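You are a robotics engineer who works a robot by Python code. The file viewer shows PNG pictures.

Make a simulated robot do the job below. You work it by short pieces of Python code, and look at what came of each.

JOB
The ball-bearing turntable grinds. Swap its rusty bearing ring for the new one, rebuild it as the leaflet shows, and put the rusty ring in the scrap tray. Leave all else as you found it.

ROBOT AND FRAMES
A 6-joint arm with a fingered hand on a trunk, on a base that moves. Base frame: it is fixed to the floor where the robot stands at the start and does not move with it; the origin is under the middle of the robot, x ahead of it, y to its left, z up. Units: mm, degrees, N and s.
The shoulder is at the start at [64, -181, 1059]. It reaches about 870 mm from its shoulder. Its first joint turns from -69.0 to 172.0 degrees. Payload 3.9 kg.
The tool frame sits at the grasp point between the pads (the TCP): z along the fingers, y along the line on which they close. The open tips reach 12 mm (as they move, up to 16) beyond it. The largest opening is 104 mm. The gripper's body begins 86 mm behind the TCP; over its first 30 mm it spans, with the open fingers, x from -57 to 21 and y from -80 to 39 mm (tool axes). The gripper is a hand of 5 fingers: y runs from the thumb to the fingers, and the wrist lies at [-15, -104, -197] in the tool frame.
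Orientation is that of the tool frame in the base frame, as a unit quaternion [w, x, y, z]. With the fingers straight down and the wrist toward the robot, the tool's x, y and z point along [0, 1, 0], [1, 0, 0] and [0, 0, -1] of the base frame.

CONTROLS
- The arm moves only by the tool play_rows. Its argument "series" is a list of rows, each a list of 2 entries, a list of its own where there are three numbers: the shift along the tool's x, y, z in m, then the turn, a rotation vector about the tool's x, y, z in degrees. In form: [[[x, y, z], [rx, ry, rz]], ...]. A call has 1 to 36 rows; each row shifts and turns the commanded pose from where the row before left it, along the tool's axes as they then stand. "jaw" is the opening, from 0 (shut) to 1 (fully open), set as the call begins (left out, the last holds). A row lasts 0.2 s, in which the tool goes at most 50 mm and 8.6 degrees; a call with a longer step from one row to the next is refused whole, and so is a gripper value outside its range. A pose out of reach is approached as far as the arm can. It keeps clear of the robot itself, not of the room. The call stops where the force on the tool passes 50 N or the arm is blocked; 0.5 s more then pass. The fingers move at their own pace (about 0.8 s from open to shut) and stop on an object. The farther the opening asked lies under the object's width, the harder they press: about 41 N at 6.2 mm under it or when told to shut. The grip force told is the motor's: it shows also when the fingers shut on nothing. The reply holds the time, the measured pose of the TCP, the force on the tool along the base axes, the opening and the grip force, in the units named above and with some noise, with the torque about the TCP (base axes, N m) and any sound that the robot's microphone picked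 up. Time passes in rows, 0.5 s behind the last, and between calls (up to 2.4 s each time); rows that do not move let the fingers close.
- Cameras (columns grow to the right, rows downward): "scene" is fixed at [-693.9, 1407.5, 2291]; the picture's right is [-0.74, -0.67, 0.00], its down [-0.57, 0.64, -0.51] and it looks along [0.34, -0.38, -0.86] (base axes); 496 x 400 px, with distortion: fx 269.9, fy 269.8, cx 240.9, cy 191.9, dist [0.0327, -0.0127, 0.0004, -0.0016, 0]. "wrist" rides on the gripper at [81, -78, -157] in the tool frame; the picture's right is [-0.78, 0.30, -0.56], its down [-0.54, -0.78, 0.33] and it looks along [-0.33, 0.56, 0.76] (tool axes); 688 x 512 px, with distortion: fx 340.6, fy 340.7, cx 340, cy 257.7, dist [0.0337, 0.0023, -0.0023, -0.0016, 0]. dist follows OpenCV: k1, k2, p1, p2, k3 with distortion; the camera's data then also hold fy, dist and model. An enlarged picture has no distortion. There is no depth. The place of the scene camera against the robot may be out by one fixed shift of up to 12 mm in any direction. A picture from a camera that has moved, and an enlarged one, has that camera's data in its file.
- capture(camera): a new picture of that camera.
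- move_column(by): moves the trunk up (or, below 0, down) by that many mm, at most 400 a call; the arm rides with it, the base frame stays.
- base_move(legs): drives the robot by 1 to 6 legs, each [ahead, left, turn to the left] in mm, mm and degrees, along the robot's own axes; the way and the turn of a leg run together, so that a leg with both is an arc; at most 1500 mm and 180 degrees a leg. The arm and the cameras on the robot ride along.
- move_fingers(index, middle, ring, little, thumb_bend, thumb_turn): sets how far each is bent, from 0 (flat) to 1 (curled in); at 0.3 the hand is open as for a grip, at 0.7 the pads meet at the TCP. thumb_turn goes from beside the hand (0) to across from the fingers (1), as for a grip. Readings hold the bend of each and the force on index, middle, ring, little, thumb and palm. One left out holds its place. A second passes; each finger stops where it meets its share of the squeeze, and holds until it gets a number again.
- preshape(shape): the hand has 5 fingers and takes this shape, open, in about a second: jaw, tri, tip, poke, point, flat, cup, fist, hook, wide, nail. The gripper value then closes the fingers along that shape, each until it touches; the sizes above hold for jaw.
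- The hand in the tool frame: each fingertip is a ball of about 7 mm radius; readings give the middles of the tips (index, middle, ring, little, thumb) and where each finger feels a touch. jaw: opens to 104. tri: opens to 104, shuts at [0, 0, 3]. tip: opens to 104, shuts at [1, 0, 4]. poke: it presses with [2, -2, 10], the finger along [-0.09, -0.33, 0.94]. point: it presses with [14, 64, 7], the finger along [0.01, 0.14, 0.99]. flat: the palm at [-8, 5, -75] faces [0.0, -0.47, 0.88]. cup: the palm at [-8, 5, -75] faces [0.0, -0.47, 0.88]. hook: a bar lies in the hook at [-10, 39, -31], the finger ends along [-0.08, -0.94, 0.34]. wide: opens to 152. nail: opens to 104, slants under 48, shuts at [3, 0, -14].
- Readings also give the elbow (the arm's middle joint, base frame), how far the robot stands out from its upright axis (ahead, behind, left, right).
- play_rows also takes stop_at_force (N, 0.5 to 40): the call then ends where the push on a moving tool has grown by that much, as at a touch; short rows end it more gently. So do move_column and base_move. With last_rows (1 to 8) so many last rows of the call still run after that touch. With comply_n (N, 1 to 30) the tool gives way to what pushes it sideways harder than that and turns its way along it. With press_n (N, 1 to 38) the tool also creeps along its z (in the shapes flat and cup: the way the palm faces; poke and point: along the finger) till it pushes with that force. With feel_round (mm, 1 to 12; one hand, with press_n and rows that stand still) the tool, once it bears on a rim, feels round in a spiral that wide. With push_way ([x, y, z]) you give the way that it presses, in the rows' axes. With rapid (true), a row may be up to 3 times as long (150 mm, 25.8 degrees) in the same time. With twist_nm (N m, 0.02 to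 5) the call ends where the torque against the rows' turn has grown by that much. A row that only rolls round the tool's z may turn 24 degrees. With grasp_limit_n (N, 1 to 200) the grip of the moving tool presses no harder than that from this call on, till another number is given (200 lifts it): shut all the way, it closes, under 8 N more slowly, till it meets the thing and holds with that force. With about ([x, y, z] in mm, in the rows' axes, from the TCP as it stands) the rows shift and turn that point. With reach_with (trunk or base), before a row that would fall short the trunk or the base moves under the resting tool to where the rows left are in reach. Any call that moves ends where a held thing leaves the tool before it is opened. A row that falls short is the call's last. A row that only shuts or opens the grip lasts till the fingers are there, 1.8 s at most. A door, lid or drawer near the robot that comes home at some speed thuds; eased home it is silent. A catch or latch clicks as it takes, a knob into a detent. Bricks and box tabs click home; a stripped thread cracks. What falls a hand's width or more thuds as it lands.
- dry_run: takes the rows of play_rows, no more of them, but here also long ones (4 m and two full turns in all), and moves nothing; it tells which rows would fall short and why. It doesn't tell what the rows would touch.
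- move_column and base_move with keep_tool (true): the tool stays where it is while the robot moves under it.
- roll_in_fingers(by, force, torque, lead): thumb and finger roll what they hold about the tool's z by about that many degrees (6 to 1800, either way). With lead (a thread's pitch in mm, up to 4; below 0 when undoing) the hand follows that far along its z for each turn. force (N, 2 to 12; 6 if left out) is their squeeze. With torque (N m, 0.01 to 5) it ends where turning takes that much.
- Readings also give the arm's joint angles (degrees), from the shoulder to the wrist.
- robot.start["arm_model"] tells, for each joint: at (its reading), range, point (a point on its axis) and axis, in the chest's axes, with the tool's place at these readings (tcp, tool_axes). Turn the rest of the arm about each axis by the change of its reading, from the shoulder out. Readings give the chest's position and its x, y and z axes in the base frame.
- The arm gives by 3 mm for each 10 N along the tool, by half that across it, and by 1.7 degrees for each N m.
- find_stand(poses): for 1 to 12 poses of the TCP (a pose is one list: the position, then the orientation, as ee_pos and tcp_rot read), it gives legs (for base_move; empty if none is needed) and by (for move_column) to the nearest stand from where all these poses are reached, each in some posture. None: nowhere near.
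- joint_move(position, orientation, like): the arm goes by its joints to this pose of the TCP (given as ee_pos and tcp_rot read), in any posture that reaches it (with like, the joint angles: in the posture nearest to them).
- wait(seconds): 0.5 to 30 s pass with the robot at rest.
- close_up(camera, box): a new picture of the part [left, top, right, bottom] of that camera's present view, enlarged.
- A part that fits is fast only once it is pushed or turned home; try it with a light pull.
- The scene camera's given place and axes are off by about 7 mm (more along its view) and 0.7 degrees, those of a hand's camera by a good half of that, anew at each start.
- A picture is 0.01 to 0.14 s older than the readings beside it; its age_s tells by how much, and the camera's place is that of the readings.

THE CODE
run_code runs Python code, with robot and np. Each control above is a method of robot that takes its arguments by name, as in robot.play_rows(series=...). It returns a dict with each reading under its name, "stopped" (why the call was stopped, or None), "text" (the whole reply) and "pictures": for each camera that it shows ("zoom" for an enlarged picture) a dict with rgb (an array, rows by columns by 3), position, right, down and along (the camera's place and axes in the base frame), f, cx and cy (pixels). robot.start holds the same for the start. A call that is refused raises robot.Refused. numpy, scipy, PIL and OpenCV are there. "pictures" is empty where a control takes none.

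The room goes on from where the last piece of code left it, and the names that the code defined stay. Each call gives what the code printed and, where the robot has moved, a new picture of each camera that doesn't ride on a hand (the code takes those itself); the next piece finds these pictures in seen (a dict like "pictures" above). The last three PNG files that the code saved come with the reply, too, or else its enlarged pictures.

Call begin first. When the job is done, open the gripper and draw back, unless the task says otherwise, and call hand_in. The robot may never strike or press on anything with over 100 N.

Request:
begin()

```text
The code runs in /workdir/runs/start0.
time: 0.0
ee_pos: [385.7, -228.9, 937.4]
tcp_rot: [-0.001, 0.707, 0.708, 0.002]
ft_force: [0.8, 0.0, 0.2]
ft_torque: [0.0, 0.02, 0.0]
grip_width: 103.6
gripper_force: 0.1
shape: jaw
bend: [0.3, 0.3, 0.3, 0.3, 0.3, 0.97]
finger forces: [0.0, 0.0, 0.0, 0.1, 0.1, 0.1]
fingertips: [[6.6, 57.7, 2.4], [-11.6, 58.8, 4.0], [-28.0, 58.3, -0.2], [-43.5, 56.5, -19.2], [0.5, -59.0, 2.0]]
joint angles: [50.6, 54.7, 0.0, 137.3, -114.5, 116.1, -138.1]
elbow: [207.8, -453.7, 930.9]
trunk travel left (down, up): [-175.0, 282.0]
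robot x, y, heading: [-1.5, -0.5, 0.1]
stands out: [462.0, 309.0, 285.0, 535.0]
chest position: [27.3, -3.5, 1065.6]
chest axes: [[0.978, 0.0007, -0.2084], [0.0, 1.0, 0.0032], [0.2084, -0.0031, 0.978]]
at 0 s; pictures: scene
```

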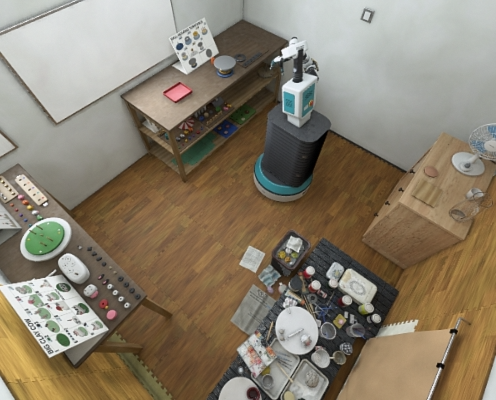

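```python
import numpy as np, cv2
from PIL import Image
def save(p,name,scale=1):
    im=Image.fromarray(p['rgb'].astype(np.uint8))
    if scale!=1: im=im.resize((int(im.width*scale),int(im.height*scale)),Image.LANCZOS)
    im.save(name)
print(robot.start.keys())
print(robot.start['arm_model'])
r=robot.close_up(camera='scene',box=[150,5,290,115])
save(r['pictures']['zoom'],'a.png')
print({k:v for k,v in r['pictures']['zoom'].items() if k!='rgb'}, r['pictures']['zoom']['rgb'].shape)
r=robot.capture(camera='wrist')
print(r['text'])
save(r['pictures']['wrist'],'b.png')
print({k:v for k,v in r['pictures']['wrist'].items() if k!='rgb'})
```

```text
dict_keys(['stopped', 'text', 'time', 'ee_pos', 'tcp_rot', 'ft_force', 'ft_torque', 'grip_width', 'gripper_force', 'shape', 'bend', 'finger forces', 'fingertips', 'joint angles', 'elbow', 'trunk travel left (down, up)', 'robot x, y, heading', 'stands out', 'chest position', 'chest axes', 'pictures', 'arm_model'])
{'at': [50.58, 54.69, 0.0, 137.26, -114.51, 116.12, -138.09], 'range': [[-66.0, 170.0], [-23.0, 147.0], [0.0, 0.0], [2.0, 144.0], [-164.0, 164.0], [-115.0, 115.0], [-172.0, 172.0]], 'point': [[37.8, -108.2, 1.1], [37.8, -177.9, 1.3], [82.1, -259.1, -34.8], [204.5, -448.4, -95.9], [237.4, -406.5, -9.5], [231.4, -236.7, 122.4], [273.1, -236.7, 86.5]], 'axis': [[-0.0007, -1.0, 0.0031], [-0.6337, -0.002, -0.7736], [0.0, 0.0, 0.0], [-0.6317, -0.576, 0.5189], [0.1021, 0.6017, 0.7922], [-0.4372, 0.7424, -0.5076], [0.7574, -0.0005, -0.653]], 'slides': [False, False, False, False, False, False, False], 'tcp': [375.3, -221.9, -48.3], 'tool_axes': [[-0.0014, 1.0, -0.0023], [0.9773, 0.0018, 0.2119], [0.2119, -0.002, -0.9773]]}
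{'position': array([-693.9, 1407.5, 2291. ]), 'right': array([-0.7432, -0.6691,  0.    ]), 'down': array([-0.575 ,  0.6386, -0.5114]), 'along': array([ 0.3422, -0.3801, -0.8593]), 'f': 961.4, 'cx': 321.2, 'cy': 662.3, 'age_s': 0.088} (394, 496, 3)
taken
{'position': array([ 307.6, -146.2, 1094.3]), 'right': array([ 0.2967, -0.7781,  0.5536]), 'down': array([-0.7753, -0.5347, -0.336 ]), 'along': array([ 0.5575, -0.3295, -0.762 ]), 'f': 340.6, 'cx': 340.0, 'cy': 257.7, 'fy': 340.7, 'dist': array([ 0.0337,  0.0023, -0.0023, -0.0016,  0.    ]), 'model': 'radial', 'age_s': 0.087}
at 0 s; pictures: a.png, b.png
```

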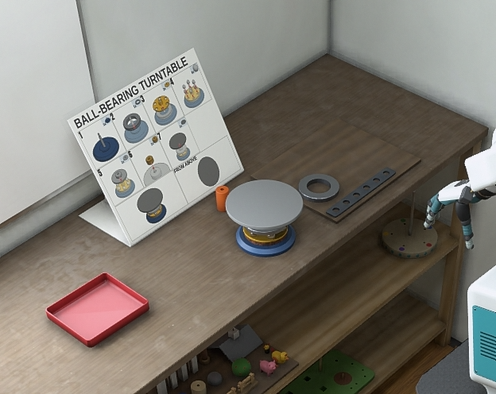

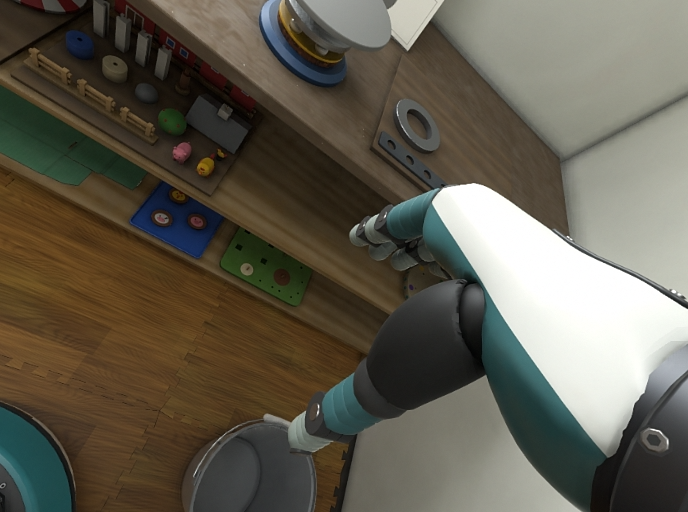

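```python
r=robot.close_up(camera='scene',box=[165,14,225,78])
save(r['pictures']['zoom'],'a.png',2)
r=robot.close_up(camera='scene',box=[205,38,275,84])
save(r['pictures']['zoom'],'b.png',2)
r=robot.close_up(camera='wrist',box=[240,0,480,200])
save(r['pictures']['zoom'],'c.png',1.4)
```

```text
at 0 s; pictures: a.png, b.png, c.png
```

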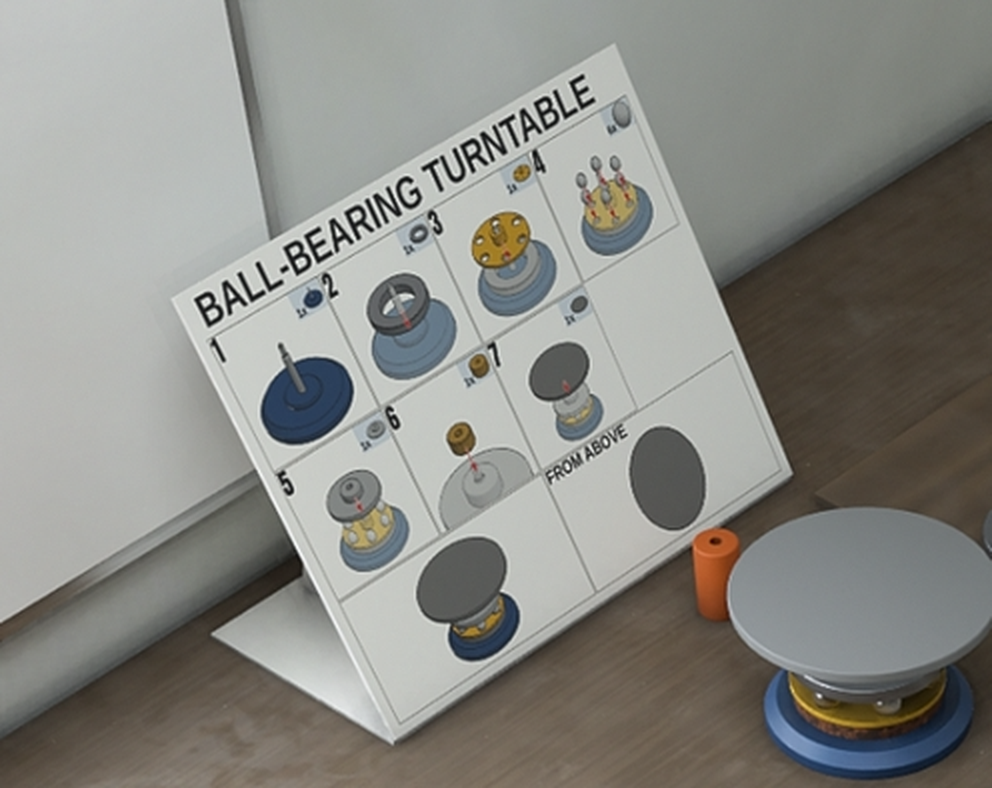

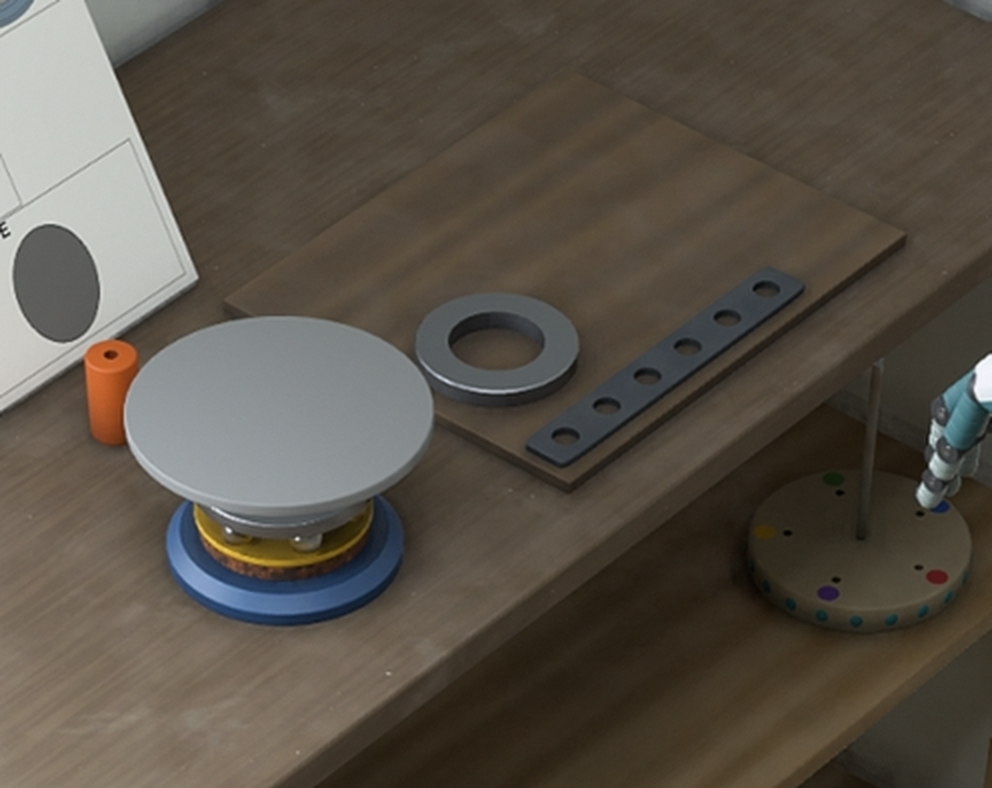

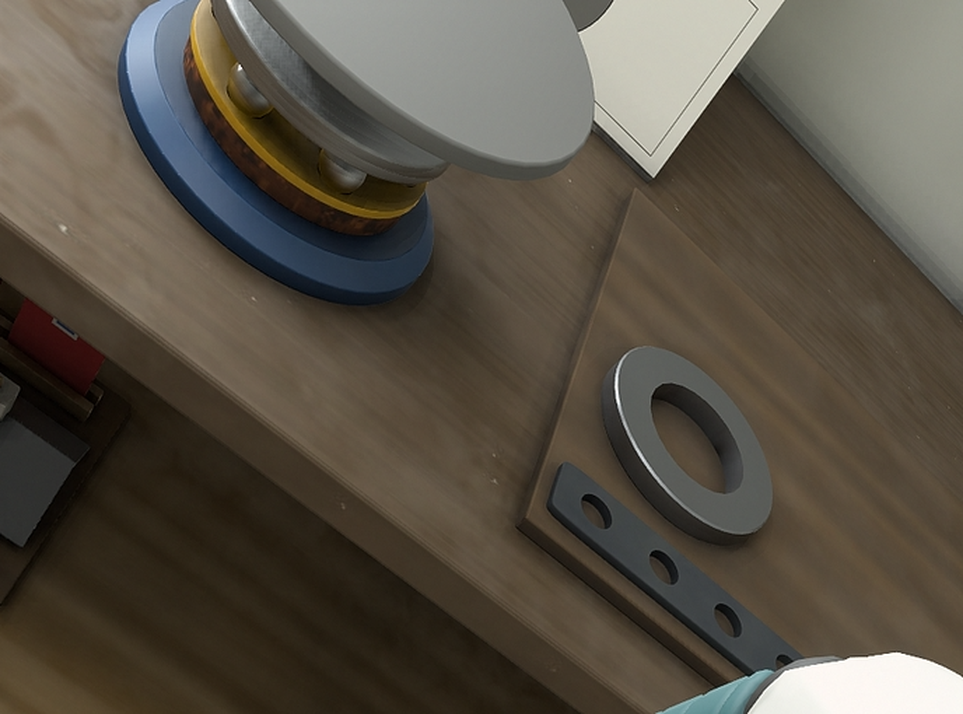

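```python
from scipy.spatial.transform import Rotation as Rot
from scipy.optimize import least_squares
np.set_printoptions(precision=1,suppress=True,linewidth=150)
P={}
def keep(p,name,scale=1,show=True):
    q={k:(np.array(v,float) if k in('position','right','down','along','dist') else v) for k,v in p.items()}
    q['scale']=scale; P[name]=q
    if show: save(p,name+'.png',scale)
    return q
def zoom(cam,box,name,scale=None,show=True):
    r=robot.close_up(camera=cam,box=[int(round(b)) for b in box]); p=r['pictures']['zoom']
    if scale is None: scale=2 if cam=='scene' else 1.5
    return keep(p,name,scale,show)
def cap(cam,name,scale=1.5,show=True):
    r=robot.capture(camera=cam); return keep(r['pictures'][cam],name,scale,show)
def ray(name,u,v):
    p=P[name] if isinstance(name,str) else name; s=p['scale']
    u=(u+.5)/s-.5; v=(v+.5)/s-.5
    if 'dist' in p and p['dist'] is not None:
        K=np.array([[p['f'],0,p['cx']],[0,p.get('fy',p['f']),p['cy']],[0,0,1]])
        x,y=cv2.undistortPoints(np.array([[[u,v]]],float),K,p['dist'])[0,0]
    else: x,y=(u-p['cx'])/p['f'],(v-p['cy'])/p['f']
    d=p['right']*x+p['down']*y+p['along']
    return p['position'],d/np.linalg.norm(d)
def proj(name,X):
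    p=P[name] if isinstance(name,str) else name; s=p['scale']
    X=np.atleast_2d(X).astype(float)-p['position']
    c=np.stack([X@p['right'],X@p['down'],X@p['along']],1)
    if 'dist' in p and p['dist'] is not None:
        K=np.array([[p['f'],0,p['cx']],[0,p.get('fy',p['f']),p['cy']],[0,0,1]])
        uv=cv2.projectPoints(c,np.zeros(3),np.zeros(3),K,p['dist'])[0][:,0]
    else: uv=c[:,:2]/c[:,2:]*p['f']+[p['cx'],p['cy']]
    return (uv+.5)*s-.5
def onz(name,u,v,z):
    o,d=ray(name,u,v); return o+d*(z-o[2])/d[2]
def tri(*obs):
    A=np.zeros((3,3));b=np.zeros(3);R=[]
    for n,u,v in obs:
        o,d=ray(n,u,v);M=np.eye(3)-np.outer(d,d);A+=M;b+=M@o;R.append((o,M))
    X=np.linalg.solve(A,b)
    return X,np.array([np.linalg.norm(M@(X-o)) for o,M in R])
zoom('scene',[205,38,275,84],'s1',2,False)
zoom('wrist',[240,0,480,200],'w1',1.4,False)
zoom('scene',[150,5,290,115],'s0',1,False)
print(tri(('s1',568,484),('w1',522,523)))
print(tri(('s1',224,301),('w1',636,188)))
print(tri(('s1',566,436),('w1',597,511)))
print(tri(('s1',607,405),('w1',663,566)))
print(tri(('s1',497,341),('w1',696,438)))
print(tri(('s1',198,278),('w1',652,178)))
```

```text
(array([ 766.8, -272. ,  758.2]), array([2.5, 2.5]))
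(array([1054.6, -254.7,  767.5]), array([2.4, 2.4]))
(array([ 791.3, -297.7,  769.6]), array([4.1, 4.1]))
(array([ 791.8, -338.5,  770.7]), array([4.1, 4.1]))
(array([ 880.1, -330.8,  779.4]), array([3.4, 3.4]))
(array([1087. , -263. ,  764.8]), array([1.3, 1.3]))
at 0 s; pictures: 007_zoom.png, 008_zoom.png, 009_zoom.png
```

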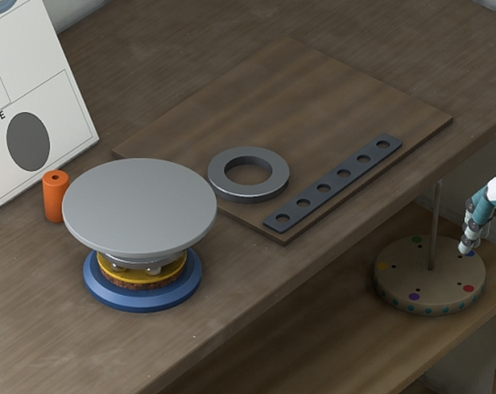

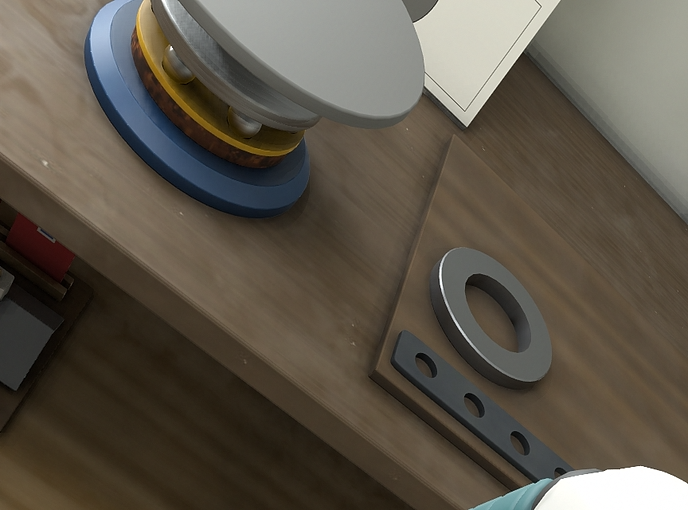

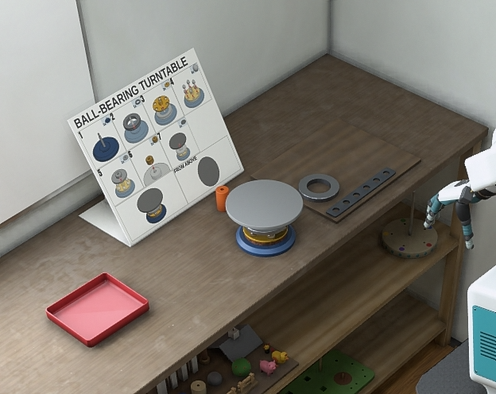

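```python
Z=757
for n,(u,v,z) in dict(base_c=(285,545,Z+8),base_l=(166,545,Z+8),base_r=(404,545,Z+8),orange_b=(115,432,Z),boardA=(568,484,Z+8),boardB=(905,238,Z+8),boardC=(572,70,Z+8),boardD=(224,301,Z+8),edge1=(280,785,Z),edge2=(990,260,Z),hole6=(766,289,Z+12),hole1=(566,436,Z+12),ringL=(416,341,Z+22),ringR=(579,341,Z+22)).items():
    print(n,onz('s1',u,v,z))
for z in (820,840,860,880): print(z,onz('s1',280,408,z),np.linalg.norm(onz('s1',125,408,z)-onz('s1',434,408,z)))
for n,(u,v,z) in dict(trayA=(46,310,Z+20),trayB=(105,272,Z+20),trayC=(149,302,Z+20),trayD=(89,342,Z+20),leafL=(130,246,Z),leafR=(244,170,Z),tabfar=(328,54,Z),tabnear=(489,128,Z)).items():
    print(n,onz('s0',u,v,z))
print(robot.start['text'])
```

```text
base_c [848.3 -96.9 765. ]
base_l [903.8 -46.9 765. ]
base_r [ 792.9 -146.8  765. ]
orange_b [1017.7 -114.7  757. ]
boardA [ 757.  -261.5  765. ]
boardB [ 764.1 -610.3  765. ]
boardC [1061.1 -609.   765. ]
boardD [1054.5 -254.2  765. ]
edge1 [701.4  61.9 757. ]
edge2 [ 713.7 -639.6  757. ]
hole6 [ 792.7 -499.2  769. ]
hole1 [ 786.8 -293.1  769. ]
ringL [ 915.6 -291.4  779. ]
ringR [ 836.9 -362.2  779. ]
820 [ 888.2 -138.   820. ] 192.39654740459397
840 [ 866.7 -117.   840. ] 189.78068680086082
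860 [845.2 -96.  860. ] 187.16482619712735
880 [823.7 -75.  880. ] 184.54896559339375
trayA [1031.3  455.3  777. ]
trayB [1031.7  271.7  777. ]
trayC [872.6 274.6 777. ]
trayD [873.6 459.8 777. ]
leafL [1083.3  148.4  757. ]
leafR [1094.  -270.2  757. ]
tabfar [1312.7 -851.4  757. ]
tabnear [ 725.3 -864.6  757. ]
time: 0.0
ee_pos: [385.7, -228.9, 937.4]
tcp_rot: [-0.001, 0.707, 0.708, 0.002]
ft_force: [0.8, 0.0, 0.2]
ft_torque: [0.0, 0.02, 0.0]
grip_width: 103.6
gripper_force: 0.1
shape: jaw
bend: [0.3, 0.3, 0.3, 0.3, 0.3, 0.97]
finger forces: [0.0, 0.0, 0.0, 0.1, 0.1, 0.1]
fingertips: [[6.6, 57.7, 2.4], [-11.6, 58.8, 4.0], [-28.0, 58.3, -0.2], [-43.5, 56.5, -19.2], [0.5, -59.0, 2.0]]
joint angles: [50.6, 54.7, 0.0, 137.3, -114.5, 116.1, -138.1]
elbow: [207.8, -453.7, 930.9]
trunk travel left (down, up): [-175.0, 282.0]
robot x, y, heading: [-1.5, -0.5, 0.1]
stands out: [462.0, 309.0, 285.0, 535.0]
chest position: [27.3, -3.5, 1065.6]
chest axes: [[0.978, 0.0007, -0.2084], [0.0, 1.0, 0.0032], [0.2084, -0.0031, 0.978]]
at 0 s; pictures: none, as the robot has not moved
```

```python
cap('wrist','w0',1,False)
for uv in [(250,420),(315,480),(185,490),(250,470)]:
    print(uv,onz('w0',*uv,0),onz('w0',*uv,280))
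zoom('scene',[220,20,380,220],'s2',2)
S={'r':robot.start}
def q2R(q): return Rot.from_quat([q[1],q[2],q[3],q[0]]).as_matrix()
def R2q(R):
    x,y,z,w=Rot.from_matrix(R).as_quat(); return [float(w),float(x),float(y),float(z)]
def upd(r): S['r']=r; return r
def pose(): return np.array(S['r']['ee_pos'],float),q2R(S['r']['tcp_rot'])
def brief(r=None):
    r=r or S['r']
    print('t',r['time'],'pos',r['ee_pos'],'q',r['tcp_rot'],'F',r['ft_force'],'T',r['ft_torque'],'w',r['grip_width'],'gf',r['gripper_force'],'ff',r['finger forces'],'STOP' if r['stopped'] else '',r['stopped'] or '')
    for l in r['text'].split('\n'):
        if ':' in l and l.split(':')[0] in r and l.split(':')[0] not in ('sound',): continue
        print('   >',l)
def mkrows(p0,R0,p1,R1,step=40,astep=7,n=None):
    rv=Rot.from_matrix(R0.T@R1).as_rotvec(); d=np.array(p1,float)-p0
    if n is None: n=int(max(1,np.ceil(np.linalg.norm(d)/step),np.ceil(np.degrees(np.linalg.norm(rv))/astep)))
    rows=[];R=R0.copy()
    for i in range(n):
        rows.append([(R.T@d/n/1000).tolist(),np.degrees(rv/n).tolist()])
        R=R@Rot.from_rotvec(rv/n).as_matrix()
    return rows
ZERO=[[0,0,0],[0,0,0]]
RD=np.array([[0,1,0],[1,0,0],[0,0,-1.]]).T
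def Rz(a): return Rot.from_euler('z',a,degrees=True).as_matrix()
def Ry(a): return Rot.from_euler('y',a,degrees=True).as_matrix()
def Rx(a): return Rot.from_euler('x',a,degrees=True).as_matrix()
def dry(p1,R1):
    p0,R0=pose(); r=robot.dry_run(series=mkrows(p0,R0,p1,R1,60,10)); print(r['text']); return r
def goto(p1,R1=None,step=35,astep=7,quiet=False,**kw):
    p0,R0=pose()
    if R1 is None: R1=R0
    rows=mkrows(p0,R0,p1,R1,step,astep)
    while rows:
        r=upd(robot.play_rows(series=rows[:36],**kw)); rows=rows[36:]
        if r['stopped']: break
    if not quiet: brief(r)
    return r
print(robot.find_stand(poses=[[848,-97,860]+R2q(RD),[790,-500,780]+R2q(RD),[1000,-500,780]+R2q(RD),[848,-97,1000]+R2q(RD)])['text'])
```

```text
(250, 420) [ 423.9 -535.3    0. ] [ 394.1 -435.7  280. ]
(315, 480) [ 345.7 -811.     0. ] [ 336.  -640.9  280. ]
(185, 490) [ 224.8 -449.1    0. ] [ 246.  -371.6  280. ]
(250, 470) [ 310.5 -595.1    0. ] [ 309.7 -480.2  280. ]
legs: None
by: None
at 0 s; pictures: scene, s2.png
```

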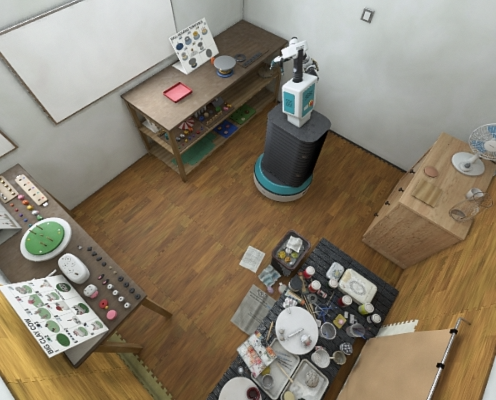

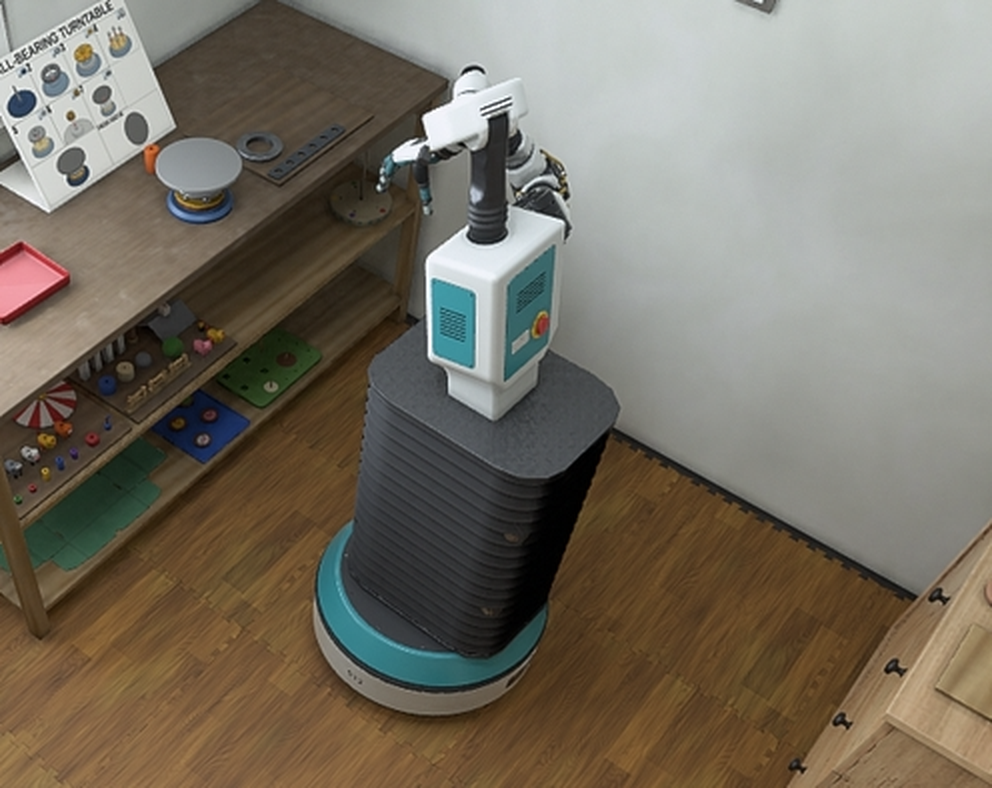

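```python
AM=robot.start['arm_model']
at=np.array(AM['at']);rng=np.array(AM['range']);pts=np.array(AM['point']);axs=np.array(AM['axis'])
tcp0=np.array(AM['tcp']);TA0=np.array(AM['tool_axes']).T
IDX=[0,1,3,4,5,6]
def fk_chest(q,full=False):
    R=np.eye(3);t=np.zeros(3);J=[];Pp=[]
    for i in IDX:
        a=axs[i]/np.linalg.norm(axs[i]); Ri=Rot.from_rotvec(a*np.radians(q[i]-at[i])).as_matrix()
        J.append((R@a,R@pts[i]+t))
        t=R@(pts[i]-Ri@pts[i])+t; R=R@Ri
    return (R@tcp0+t,R@TA0,J) if full else (R@tcp0+t,R@TA0)
def chest(r=None):
    r=r or S['r']; return np.array(r['chest position']),np.array(r['chest axes']).T
def ik(p,R,ch=None,q0=None,tries=1):
    cp,cR=ch or chest(); pc=cR.T@(np.array(p)-cp);Rc=cR.T@R
    best=None
    for k in range(tries):
        q=np.array(q0 if q0 is not None else S['r']['joint angles'],float)
        if k>0: q=rng[:,0]+np.random.rand(7)*(rng[:,1]-rng[:,0])
        for it in range(60):
            pp,RR,J=fk_chest(q,True)
            e=np.r_[pc-pp,200*Rot.from_matrix(Rc@RR.T).as_rotvec()]
            if np.linalg.norm(e)<0.3: break
            Jm=np.array([np.r_[np.cross(a,pp-o),200*a] for a,o in J]).T
            dq=np.degrees(np.linalg.solve(Jm.T@Jm+100*np.eye(6),Jm.T@e))
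            dq*=min(1,20/np.abs(dq).max())
            q[IDX]+=dq; q=np.clip(q,rng[:,0],rng[:,1])
        err=np.linalg.norm(e)
        if best is None or err<best[1]: best=(q.copy(),err)
        if err<0.5: break
    return best
def margin(q): return np.minimum(q-rng[:,0],rng[:,1]-q)[IDX].min()
cp,cR=chest()
for dz in (0,-100,100):
  print('dz',dz)
  for dx in (400,500,600,700):
    s=''
    for y in (-500,-350,-200,-100,50):
        q,e=ik([dx,y,820-dz],RD,q0=[30,40,0,100,-100,90,-140])
        s+=f' | {y}: e{e:.0f} m{margin(q):.0f} j6={q[5]:.0f}'
    print(dx,s)
for p in ([848,-97,860],[790,-500,780],[1000,-500,780],[848,-97,1000]):
    print(p,robot.find_stand(poses=[p+R2q(RD)])['text'])
```

```text
dz 0
400  | -500: e123 m0 j6=67 | -350: e59 m20 j6=69 | -200: e0 m4 j6=104 | -100: e76 m0 j6=115 | 50: e171 m0 j6=115
500  | -500: e60 m0 j6=48 | -350: e0 m9 j6=75 | -200: e0 m8 j6=106 | -100: e78 m0 j6=115 | 50: e169 m0 j6=115
600  | -500: e108 m0 j6=76 | -350: e33 m0 j6=86 | -200: e15 m0 j6=99 | -100: e86 m0 j6=106 | 50: e201 m0 j6=109
700  | -500: e183 m0 j6=61 | -350: e78 m0 j6=79 | -200: e47 m0 j6=88 | -100: e93 m0 j6=92 | 50: e177 m0 j6=92
dz -100
400  | -500: e119 m0 j6=77 | -350: e50 m22 j6=81 | -200: e50 m0 j6=115 | -100: e212 m0 j6=115 | 50: e130 m0 j6=115
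500  | -500: e55 m0 j6=69 | -350: e0 m7 j6=92 | -200: e36 m0 j6=115 | -100: e117 m0 j6=115 | 50: e166 m0 j6=115
600  | -500: e106 m0 j6=89 | -350: e34 m0 j6=99 | -200: e15 m0 j6=112 | -100: e77 m0 j6=115 | 50: e188 m0 j6=115
700  | -500: e171 m0 j6=69 | -350: e77 m0 j6=90 | -200: e47 m0 j6=98 | -100: e88 m0 j6=102 | 50: e167 m0 j6=101
dz 100
400  | -500: e88 m0 j6=47 | -350: e24 m23 j6=27 | -200: e0 m8 j6=87 | -100: e87 m0 j6=101 | 50: e218 m0 j6=111
500  | -500: e79 m0 j6=50 | -350: e0 m4 j6=65 | -200: e0 m4 j6=89 | -100: e90 m0 j6=98 | 50: e184 m0 j6=102
600  | -500: e129 m0 j6=64 | -350: e44 m0 j6=73 | -200: e21 m0 j6=85 | -100: e93 m0 j6=90 | 50: e216 m0 j6=94
700  | -500: e204 m0 j6=47 | -350: e89 m0 j6=66 | -200: e53 m0 j6=74 | -100: e97 m0 j6=78 | 50: e178 m0 j6=78
[848, -97, 860] legs: [[150.0, 0.0, 0.0]]
by: -100.0
[790, -500, 780] legs: [[150.0, -75.0, 0.0]]
by: -100.0
[1000, -500, 780] legs: [[375.0, -75.0, 0.0]]
by: -100.0
[848, -97, 1000] legs: [[225.0, 0.0, 0.0]]
by: 0.0
at 0 s; pictures: scene
```

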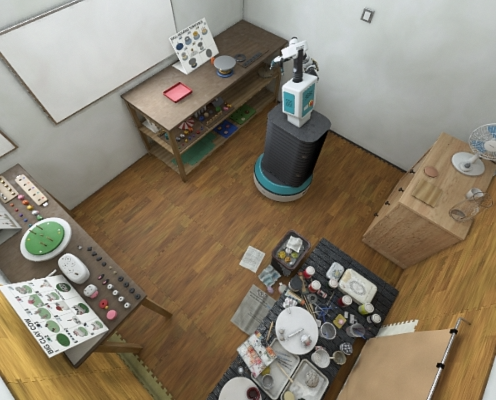

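```python
def ik2(p,R,ch=None,q0=None):
    cp,cR=ch or chest(); pc=cR.T@(np.array(p)-cp);Rc=cR.T@R
    def f(x):
        q=np.zeros(7);q[IDX]=x;pp,RR=fk_chest(q)
        return np.r_[pc-pp,200*Rot.from_matrix(Rc@RR.T).as_rotvec()]
    def jac(x):
        q=np.zeros(7);q[IDX]=x;pp,RR,J=fk_chest(q,True)
        return -np.radians(np.array([np.r_[np.cross(a,pp-o),200*a] for a,o in J]).T)
    q0=np.array(q0 if q0 is not None else S['r']['joint angles'],float)
    x0=np.clip(q0[IDX],rng[IDX,0]+1e-3,rng[IDX,1]-1e-3)
    s=least_squares(f,x0,jac,bounds=(rng[IDX,0],rng[IDX,1]),max_nfev=40)
    q=np.zeros(7);q[IDX]=s.x
    return q,np.linalg.norm(s.fun)
def allik(p,R,ch=None,n=12):
    sols=[];be=1e9
    for k in range(n):
        q,e=ik2(p,R,ch,rng[:,0]+np.random.rand(7)*(rng[:,1]-rng[:,0]))
        be=min(be,e)
        if e<1 and not any(np.abs(q-s).max()<3 for s in sols): sols.append(q)
    return sols,be
import time
t=time.time()
for p in ([385.7,-228.9,937.4],[500,-100,860],[600,-100,860],[698,-97,960],[500,-400,800],[600,-300,800]):
    print(p,allik(p,RD,n=20))
print(time.time()-t)
for p in ([500,-100,860],[600,-100,860],[500,-400,800],[600,-300,800]):
    print(p); dry(p,RD)
```

```text
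[385.7, -228.9, 937.4] ([array([  14.1,  136.6,    0. ,  135.5,  -88.9,   34.3, -119.7]), array([  49.6,   56.3,    0. ,  136.8, -114.1,  114.3, -138.3])], np.float64(9.839765022782756e-14))
[500, -100, 860] ([], np.float64(21.247887839494098))
[600, -100, 860] ([], np.float64(5.863395563354493))
[698, -97, 960] ([array([  76.9,  -16.8,    0. ,   71.8,  -15. , -100.4,    5.3])], np.float64(2.6658436959399126e-13))
[500, -400, 800] ([array([-10.2,  97.4,   0. , 121.4,  52.5, -39.9,  53.6]), array([ 13.4,  64.2,   0. , 121.2,  50.5, -71.7,  29.4]), array([ -14.3,  110.9,    0. ,   99.2,  -88. ,   24.9, -159.1])], np.float64(1.7776958879566291e-13))
[600, -300, 800] ([array([-35.7, 143.3,   0. , 104.5,  17.5, -10.7, 126.1]), array([ 43.5,  14.5,   0. , 103.8,  14.6, -98. ,   3.5])], np.float64(1.6986551492387244e-13))
4.808991432189941
[500, -100, 860]
would fall short: row 1, 2, 3, 4 (row 1: joint 5 at its end (1 is at the shoulder); short by 43.0 mm and 0.0 degrees; no clear posture reaches the last pose from here; it does with the base 0.0 mm ahead and 100.0 to the left; it does with the tool turned by [15.0, 0.0, 0.0] degrees about the base axes; with reach_with the robot looks for a place from which the rows are in reach)
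fingertips at the last pose, as now bent (base frame): [[557.0, -91.0, 859.0], [558.0, -108.0, 858.0], [558.0, -125.0, 862.0], [556.0, -140.0, 881.0], [440.0, -97.0, 860.0]]
[600, -100, 860]
would fall short: row 1, 2, 3, 4, 5 (row 1: joint 5 at its end (1 is at the shoulder); short by 45.0 mm and 0.0 degrees; no clear posture reaches the last pose from here; it does with the base 71.0 mm ahead and 71.0 to the left; it does with the tool turned by [0.0, 15.0, 0.0] degrees about the base axes; with reach_with the robot looks for a place from which the rows are in reach)
fingertips at the last pose, as now bent (base frame): [[658.0, -91.0, 859.0], [659.0, -108.0, 858.0], [659.0, -125.0, 862.0], [657.0, -140.0, 881.0], [541.0, -97.0, 860.0]]
[500, -400, 800]
every row is in reach
fingertips at the last pose, as now bent (base frame): [[557.0, -392.0, 799.0], [558.0, -409.0, 798.0], [558.0, -425.0, 802.0], [556.0, -440.0, 821.0], [440.0, -397.0, 800.0]]
[600, -300, 800]
would fall short: row 5 (row 5: joint 6 at its end (1 is at the shoulder); short by 36.0 mm and 0.0 degrees; another posture of the arm reaches the last pose; with reach_with the robot looks for a place from which the rows are in reach)
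fingertips at the last pose, as now bent (base frame): [[657.0, -292.0, 799.0], [658.0, -309.0, 798.0], [658.0, -326.0, 802.0], [656.0, -341.0, 821.0], [540.0, -298.0, 800.0]]
at 0 s; pictures: scene
```

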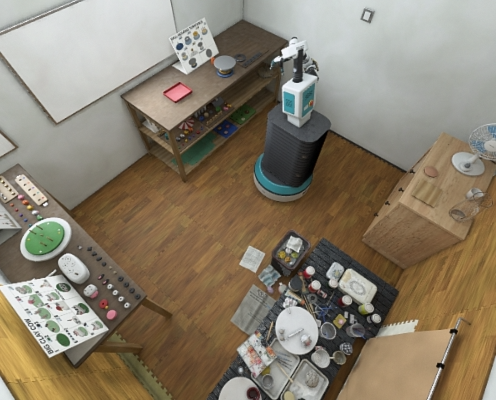

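```python
AX=np.array([axs[i]/np.linalg.norm(axs[i]) for i in IDX]);PT=pts[IDX];AT=at[IDX];LO=rng[IDX,0];HI=rng[IDX,1]
KK=np.array([[[0,-a[2],a[1]],[a[2],0,-a[0]],[-a[1],a[0],0]] for a in AX]);KK2=KK@KK
U,_,Vt=np.linalg.svd(TA0);TA0o=U@Vt
def fkv(Q):
    N=len(Q);R=np.tile(np.eye(3),(N,1,1));t=np.zeros((N,3));A=[];O=[]
    for i in range(6):
        th=np.radians(Q[:,i]-AT[i])[:,None,None]
        Ri=np.eye(3)+np.sin(th)*KK[i]+(1-np.cos(th))*KK2[i]
        A.append(R@AX[i]);O.append(R@PT[i]+t)
        t=(R@(PT[i]-Ri@PT[i])[...,None])[...,0]+t;R=R@Ri
    return R@tcp0+t,R@TA0o,np.stack(A,1),np.stack(O,1)
def ikv(Pc,Rc,Q0,iters=40):
    Q=Q0.copy()
    for it in range(iters):
        p,R,A,O=fkv(Q)
        e=np.c_[Pc-p,200*Rot.from_matrix(Rc@R.transpose(0,2,1)).as_rotvec()]
        J=np.concatenate([np.cross(A,p[:,None]-O),200*A],2).transpose(0,2,1)
        lam=(np.linalg.norm(e,axis=1)**2*0.05+1)[:,None,None]
        dq=np.degrees(np.linalg.solve(J.transpose(0,2,1)@J+lam*np.eye(6),(J.transpose(0,2,1)@e[...,None]))[...,0])
        dq*=np.minimum(1,25/(np.abs(dq).max(1)+1e-9))[:,None]
        Q=Q+dq; Q=np.clip(Q,LO-25,HI+25)
    p,R,A,O=fkv(Q)
    e=np.c_[Pc-p,200*Rot.from_matrix(Rc@R.transpose(0,2,1)).as_rotvec()]
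    J=np.concatenate([np.cross(A,p[:,None]-O),200*A],2)
    sv=np.linalg.svd(J,compute_uv=False)[:,-1]
    return Q,np.linalg.norm(e,axis=1),np.minimum(Q-LO,HI-Q).min(1),sv,O
def sols(p,R,ch=None,n=40,mm=-25):
    cp,cR=ch or chest();pc=cR.T@(np.array(p,float)-cp);Rc=cR.T@R
    Q,e,m,sv,O=ikv(np.tile(pc,(n,1)),np.tile(Rc,(n,1,1)),LO+np.random.rand(n,6)*(HI-LO))
    out=[]
    for i in np.argsort(-m):
        if e[i]<1 and m[i]>mm and not any(np.abs(Q[i]-o[0]).max()<3 for o in out): out.append((Q[i],m[i],sv[i],cR@O[i,2]+cp))
    return out
t=time.time()
for yaw in (-30,0,30,60,90):
    print('yaw',yaw)
    for x in (400,500,600,700):
        s=''
        for y in (-500,-400,-300,-200,-100,0,100):
            o=sols([x,y,830],Rz(yaw)@RD,n=24)
            s+=(f' |{o[0][1]:4.0f} s{o[0][2]:3.0f} j5{o[0][0][3]:5.0f} j6{o[0][0][4]:5.0f}' if o else ' |'+' '*25)
        print(x,s)
print(time.time()-t)
```

```text
yaw -30
400  |                          |                          |   8 s 33 j5 -133 j6  100 | -11 s 49 j5  -52 j6 -105 |                          |                          |                         
500  |  40 s 34 j5 -102 j6   43 |  26 s 50 j5 -135 j6   89 |   8 s 69 j5   41 j6  -46 |   1 s 74 j5  -41 j6 -106 |  -7 s 43 j5  134 j6  108 |                          |                         
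600  |  24 s 76 j5   18 j6  -91 |  15 s 85 j5    4 j6 -100 |  12 s 94 j5  -14 j6 -103 |   9 s100 j5  -33 j6 -101 |   7 s 76 j5  147 j6  107 |  -9 s 75 j5  129 j6   98 |                         
700  |  40 s 58 j5    4 j6  -75 |  30 s 87 j5   -4 j6  -85 |  26 s101 j5  -15 j6  -89 |  13 s103 j5  -27 j6  -90 |  10 s 98 j5  154 j6   96 |   3 s 77 j5  144 j6   93 |  -5 s 40 j5  140 j6   88
yaw 0
400  |                          |                          |                          |   4 s 43 j5 -136 j6  106 | -12 s 25 j5  176 j6  126 |                          |                         
500  |                          |  22 s 18 j5   55 j6  -72 |  13 s 56 j5   38 j6  -34 |   8 s 66 j5 -150 j6  107 | -14 s 51 j5  178 j6  116 | -18 s 38 j5  142 j6   98 |                         
600  |  29 s 67 j5   44 j6  -86 |  21 s 76 j5   33 j6  -94 |  13 s 80 j5   15 j6 -102 |  11 s 87 j5   -6 j6 -104 |  -2 s 92 j5  -25 j6  -98 |  -3 s 78 j5  159 j6  100 | -14 s 73 j5  143 j6   91
700  |  39 s 37 j5   25 j6  -75 |  31 s 78 j5   20 j6  -84 |  26 s 99 j5    9 j6  -89 |  19 s110 j5   -4 j6  -90 |   6 s106 j5  -16 j6  -87 |  -4 s 93 j5  167 j6   88 |  -1 s 69 j5  157 j6   82
yaw 30
400  |                          |                          |                          |   0 s 38 j5 -113 j6   82 |  -9 s 54 j5 -142 j6  115 | -14 s 16 j5  163 j6  116 |                         
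500  |  46 s 26 j5   93 j6  -69 |  40 s 37 j5  -46 j6   34 |  27 s 37 j5  -44 j6   18 |   9 s 10 j5   -1 j6   -6 |   4 s 76 j5 -149 j6  110 | -15 s 58 j5 -179 j6  112 | -23 s 43 j5  153 j6   98
600  |  28 s 54 j5 -119 j6   87 |  20 s 73 j5   55 j6  -95 |  22 s 91 j5 -126 j6   90 |  14 s102 j5 -139 j6   96 |   9 s103 j5 -155 j6  101 |  -8 s 90 j5  -14 j6 -100 |  -8 s 86 j5  172 j6   95
700  |                          |  27 s 45 j5   38 j6  -88 |  25 s 73 j5 -139 j6   84 |  21 s 96 j5   21 j6  -94 |  13 s101 j5    8 j6  -92 |   2 s 92 j5   -2 j6  -87 |  -7 s 72 j5  -10 j6  -77
yaw 60
400  |                          |                          |                          |  21 s 40 j5  -45 j6   22 |   3 s 69 j5 -122 j6  112 | -10 s 53 j5 -155 j6  125 |                         
500  |  29 s 51 j5   -2 j6   65 |  31 s 57 j5  -12 j6   49 |  23 s 59 j5   -8 j6   34 |  13 s 87 j5 -114 j6  102 |   5 s 96 j5 -131 j6  110 |   0 s 87 j5 -153 j6  115 | -11 s 70 j5 -175 j6  112
600  |                          |  14 s 60 j5 -119 j6  101 |  14 s 83 j5 -120 j6  101 |  13 s 99 j5 -127 j6  102 |  11 s112 j5 -138 j6  104 |  12 s108 j5 -152 j6  103 |  -1 s 94 j5 -165 j6   98
700  |                          |                          |  18 s 30 j5   41 j6  -97 |  24 s 54 j5 -138 j6   91 |  21 s 65 j5 -143 j6   90 |  13 s 60 j5 -151 j6   86 |   8 s 36 j5 -156 j6   76
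yaw 90
400  |  31 s 43 j5  -29 j6   84 |  41 s 38 j5  -39 j6   74 |  37 s 51 j5  -33 j6   56 |  19 s 60 j5  -14 j6   36 |  -8 s 87 j5 -114 j6  123 | -16 s 75 j5 -140 j6  131 | -16 s 46 j5 -173 j6  131
500  |  11 s 40 j5    7 j6   90 |  19 s 66 j5   -1 j6   71 |  12 s 78 j5    2 j6   57 |  -0 s 88 j5   17 j6   44 |  -6 s110 j5 -125 j6  121 |  -6 s109 j5 -141 j6  121 |  -3 s 92 j5 -157 j6  118
600  |                          |   1 s 21 j5   35 j6 -107 |  -0 s 62 j5 -127 j6  115 |   1 s 82 j5 -128 j6  114 |   2 s 92 j5 -134 j6  113 |   6 s 90 j5 -143 j6  109 |   9 s 75 j5 -151 j6  102
700  |                          |                          |                          |                          |                          |                          |                         
5.559842586517334
at 0 s; pictures: none, as the robot has not moved
```

```python
r=upd(robot.move_column(by=100)); print(r['text'])
r=upd(robot.base_move(legs=[[0,130,0],[200,0,0]])); print(r['text'])
cap('wrist','w2')
```

```text
time: 1.8
ee_pos: [386.8, -229.2, 1037.0]
tcp_rot: [-0.001, 0.705, 0.709, 0.006]
ft_force: [1.3, 0.3, -0.5]
ft_torque: [0.0, -0.01, 0.01]
grip_width: 103.6
gripper_force: 0.0
shape: jaw
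bend: [0.3, 0.3, 0.3, 0.3, 0.3, 0.97]
finger forces: [0.0, 0.0, 0.1, 0.1, 0.0, 0.0]
fingertips: [[6.6, 57.7, 2.4], [-11.6, 58.8, 4.0], [-28.0, 58.3, -0.2], [-43.5, 56.5, -19.2], [0.5, -59.0, 2.0]]
joint angles: [42.5, 49.6, 0.0, 133.0, -121.8, 115.9, -144.5]
elbow: [186.3, -433.0, 1014.3]
trunk travel left (down, up): [-275.0, 182.0]
robot x, y, heading: [-1.5, -0.5, 0.1]
stands out: [462.0, 309.0, 285.0, 517.0]
chest position: [-5.5, -4.7, 1169.7]
chest axes: [[0.9959, 0.0003, -0.0903], [0.0, 1.0, 0.0033], [0.0903, -0.0033, 0.9959]]
time: 5.1
ee_pos: [585.5, -100.8, 1035.9]
tcp_rot: [-0.001, 0.705, 0.709, 0.005]
ft_force: [-0.1, -0.5, -0.2]
ft_torque: [0.01, 0.02, 0.0]
grip_width: 103.6
gripper_force: 0.1
shape: jaw
bend: [0.3, 0.3, 0.3, 0.3, 0.3, 0.97]
finger forces: [0.0, 0.0, 0.0, 0.0, 0.1, 0.0]
fingertips: [[6.6, 57.7, 2.4], [-11.6, 58.8, 4.0], [-28.0, 58.3, -0.2], [-43.5, 56.5, -19.2], [0.5, -59.0, 2.0]]
joint angles: [42.8, 49.4, 0.0, 132.9, -121.5, 116.3, -144.5]
elbow: [385.9, -302.8, 1014.5]
trunk travel left (down, up): [-274.0, 183.0]
robot x, y, heading: [197.6, 129.3, -0.2]
stands out: [462.0, 312.0, 284.0, 516.0]
chest position: [195.8, 125.7, 1169.8]
chest axes: [[0.9959, 0.0002, -0.0907], [0.0001, 1.0, 0.0032], [0.0907, -0.0032, 0.9959]]
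at 5 s; pictures: scene, w2.png
```

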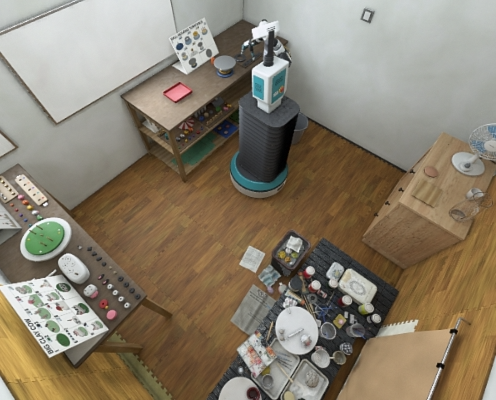

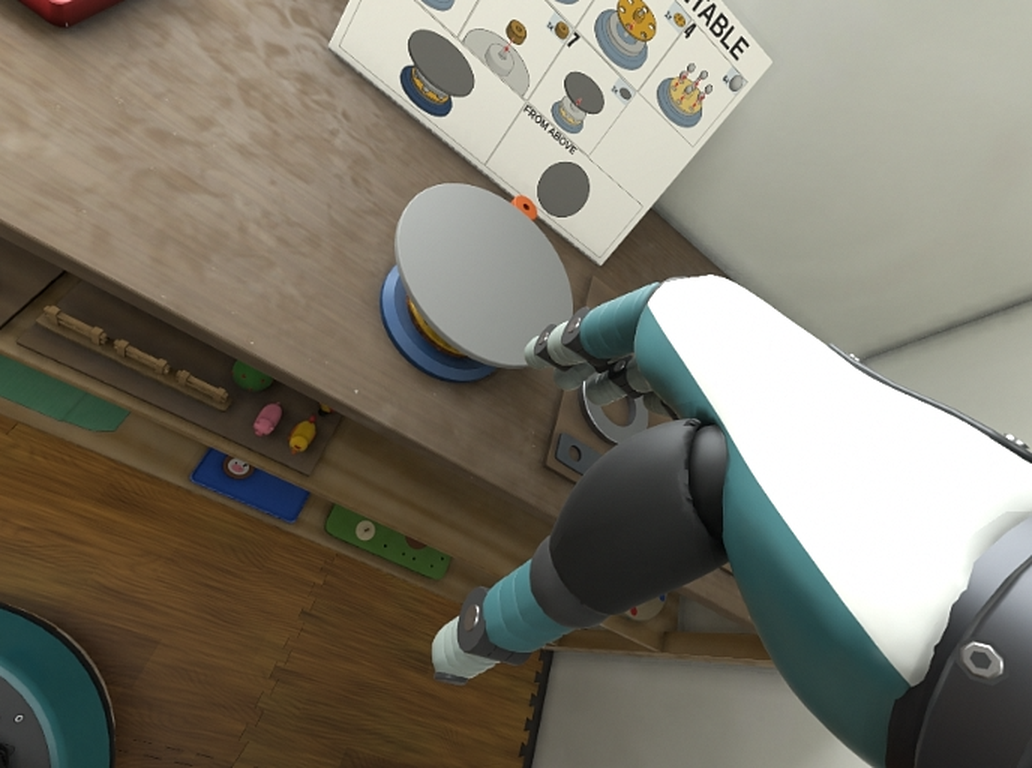

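```python
p,R=pose();w=P['w2']
CP=R.T@(w['position']-p);CR=R.T@np.array([w['right'],w['down'],w['along']]).T
print(CP,np.round(CR,4).tolist())
def show(p,R,ch=None):
    for o in sols(p,R,ch,mm=-5): print('  ',o[0],'m',round(o[1]),'sv',round(o[2]),'elbow',o[3])
for p1,R1 in (([760,-150,1080],Ry(-45)@RD),([700,-200,1080],Ry(-30)@RD),([848,-97,880],RD),([848,-97,1000],RD),([790,-400,780],RD),([790,-500,780],RD),([980,-400,800],RD)):
    print(p1); show(p1,R1)
```

```text
[  82.6  -76.7 -157.4] [[-0.7764, -0.534, -0.3348], [0.295, -0.7773, 0.5556], [-0.557, 0.3326, 0.7611]]
[760, -150, 1080]
   [-24.  121.2 123.8 -24.6 -47.9 140.1] m 20 sv 67 elbow [ 343.  -335.3 1302.3]
   [  26.3   57.9  122.6 -149.    53.4 -145.4] m 15 sv 60 elbow [ 324.8 -332.6 1014. ]
   [ 26.   20.  131.2  10.2 -68.9  14. ] m 13 sv 58 elbow [ 372.3 -165.6  887.3]
[700, -200, 1080]
   [  11.4  103.5  121.  -126.4   36.3 -122.2] m 23 sv 1 elbow [ 254.7 -374.  1247.2]
[848, -97, 880]
   [ 46.1  -0.3  82.   -0.3 -86.1   0. ] m 23 sv 111 elbow [473.3 -50.6 937. ]
   [  46.3   16.7   78.4 -163.2   83.1  176.6] m -5 sv 108 elbow [ 464.9 -147.5  948.5]
[848, -97, 1000]
   [  58.5   -0.3   84.2   -0.3 -100.6    0. ] m 14 sv 108 elbow [517.1 -50.5 993.8]
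[790, -400, 780]
   [ 42.6  35.6  56.3  40.5 -63.7 -21.2] m 51 sv 57 elbow [ 421.  -245.   971.9]
   [  45.6   43.1   34.9 -124.4   55.8  137.2] m 33 sv 50 elbow [ 413.  -278.5 1002.9]
[790, -500, 780]
[980, -400, 800]
at 5 s; pictures: none, as the robot has not moved
```

```python
def j7(q): return [float(q[0]),float(q[1]),0.0]+[float(v) for v in q[2:]]
def jm(p1,R1,like=None):
    kw=dict(position=[float(v) for v in p1],orientation=R2q(R1))
    if like is not None: kw['like']=j7(like)
    r=upd(robot.joint_move(**kw)); brief(r); print(r['joint angles'],r['elbow'],r['chest position']); return r
R1=Ry(-45)@RD
show([790,-180,1080],R1)
jm([790,-180,1080],R1,[26,20,125,10,-68,14])
cap('wrist','w3')
```

```text
[-25.7 123.2 114.4 -29.5 -41.2 148.4] m 24 sv 62 elbow [ 351.8 -329.3 1307.3]
   [ 28.1  26.3 123.7  14.9 -62.8  16. ] m 20 sv 67 elbow [ 376.9 -199.   905.7]
   [  28.6   56.   113.2 -144.3   48.1 -154. ] m 18 sv 66 elbow [ 334.7 -326.6 1009.4]
t 12.5 pos [790.4, -181.1, 1079.8] q [0.271, 0.654, 0.652, 0.272] F [0.0, -0.2, -0.4] T [-0.06, -0.03, 0.01] w 103.8 gf 0.0 ff [0.0, 0.0, 0.0, 0.0, 0.0, 0.0]  
[-25.7, 123.5, 0.0, 114.8, -29.2, -41.8, 148.3] [351.9, -326.1, 1310.9] [195.0, 125.1, 1170.2]
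at 12 s; pictures: scene, w3.png
```

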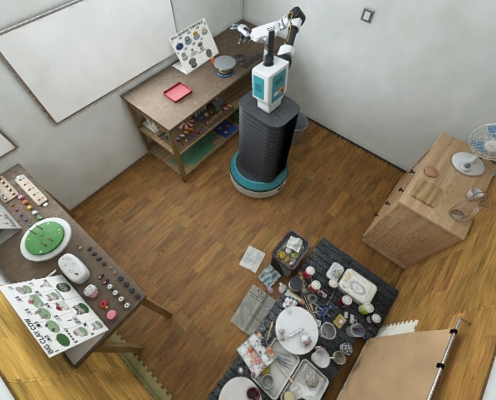

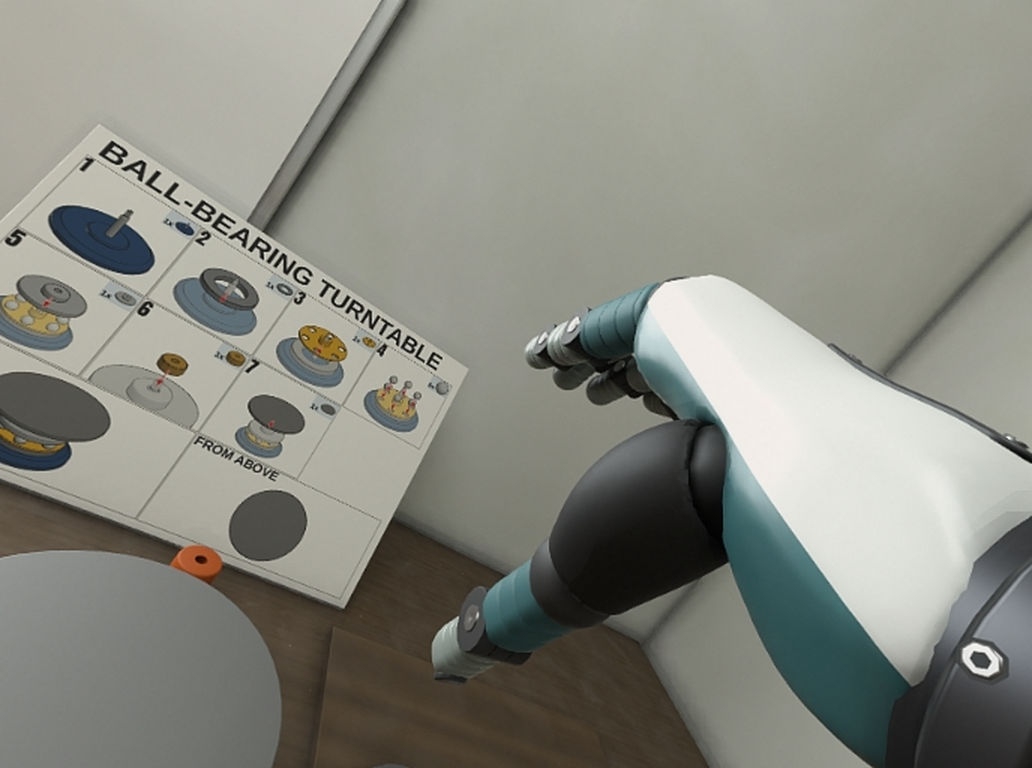

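```python
zoom('wrist',[20,95,190,225],'a',1.5)
zoom('wrist',[0,150,150,300],'b',1.5)
zoom('wrist',[145,195,315,325],'c',1.5)
```

```text
at 12 s; pictures: a.png, b.png, c.png
```

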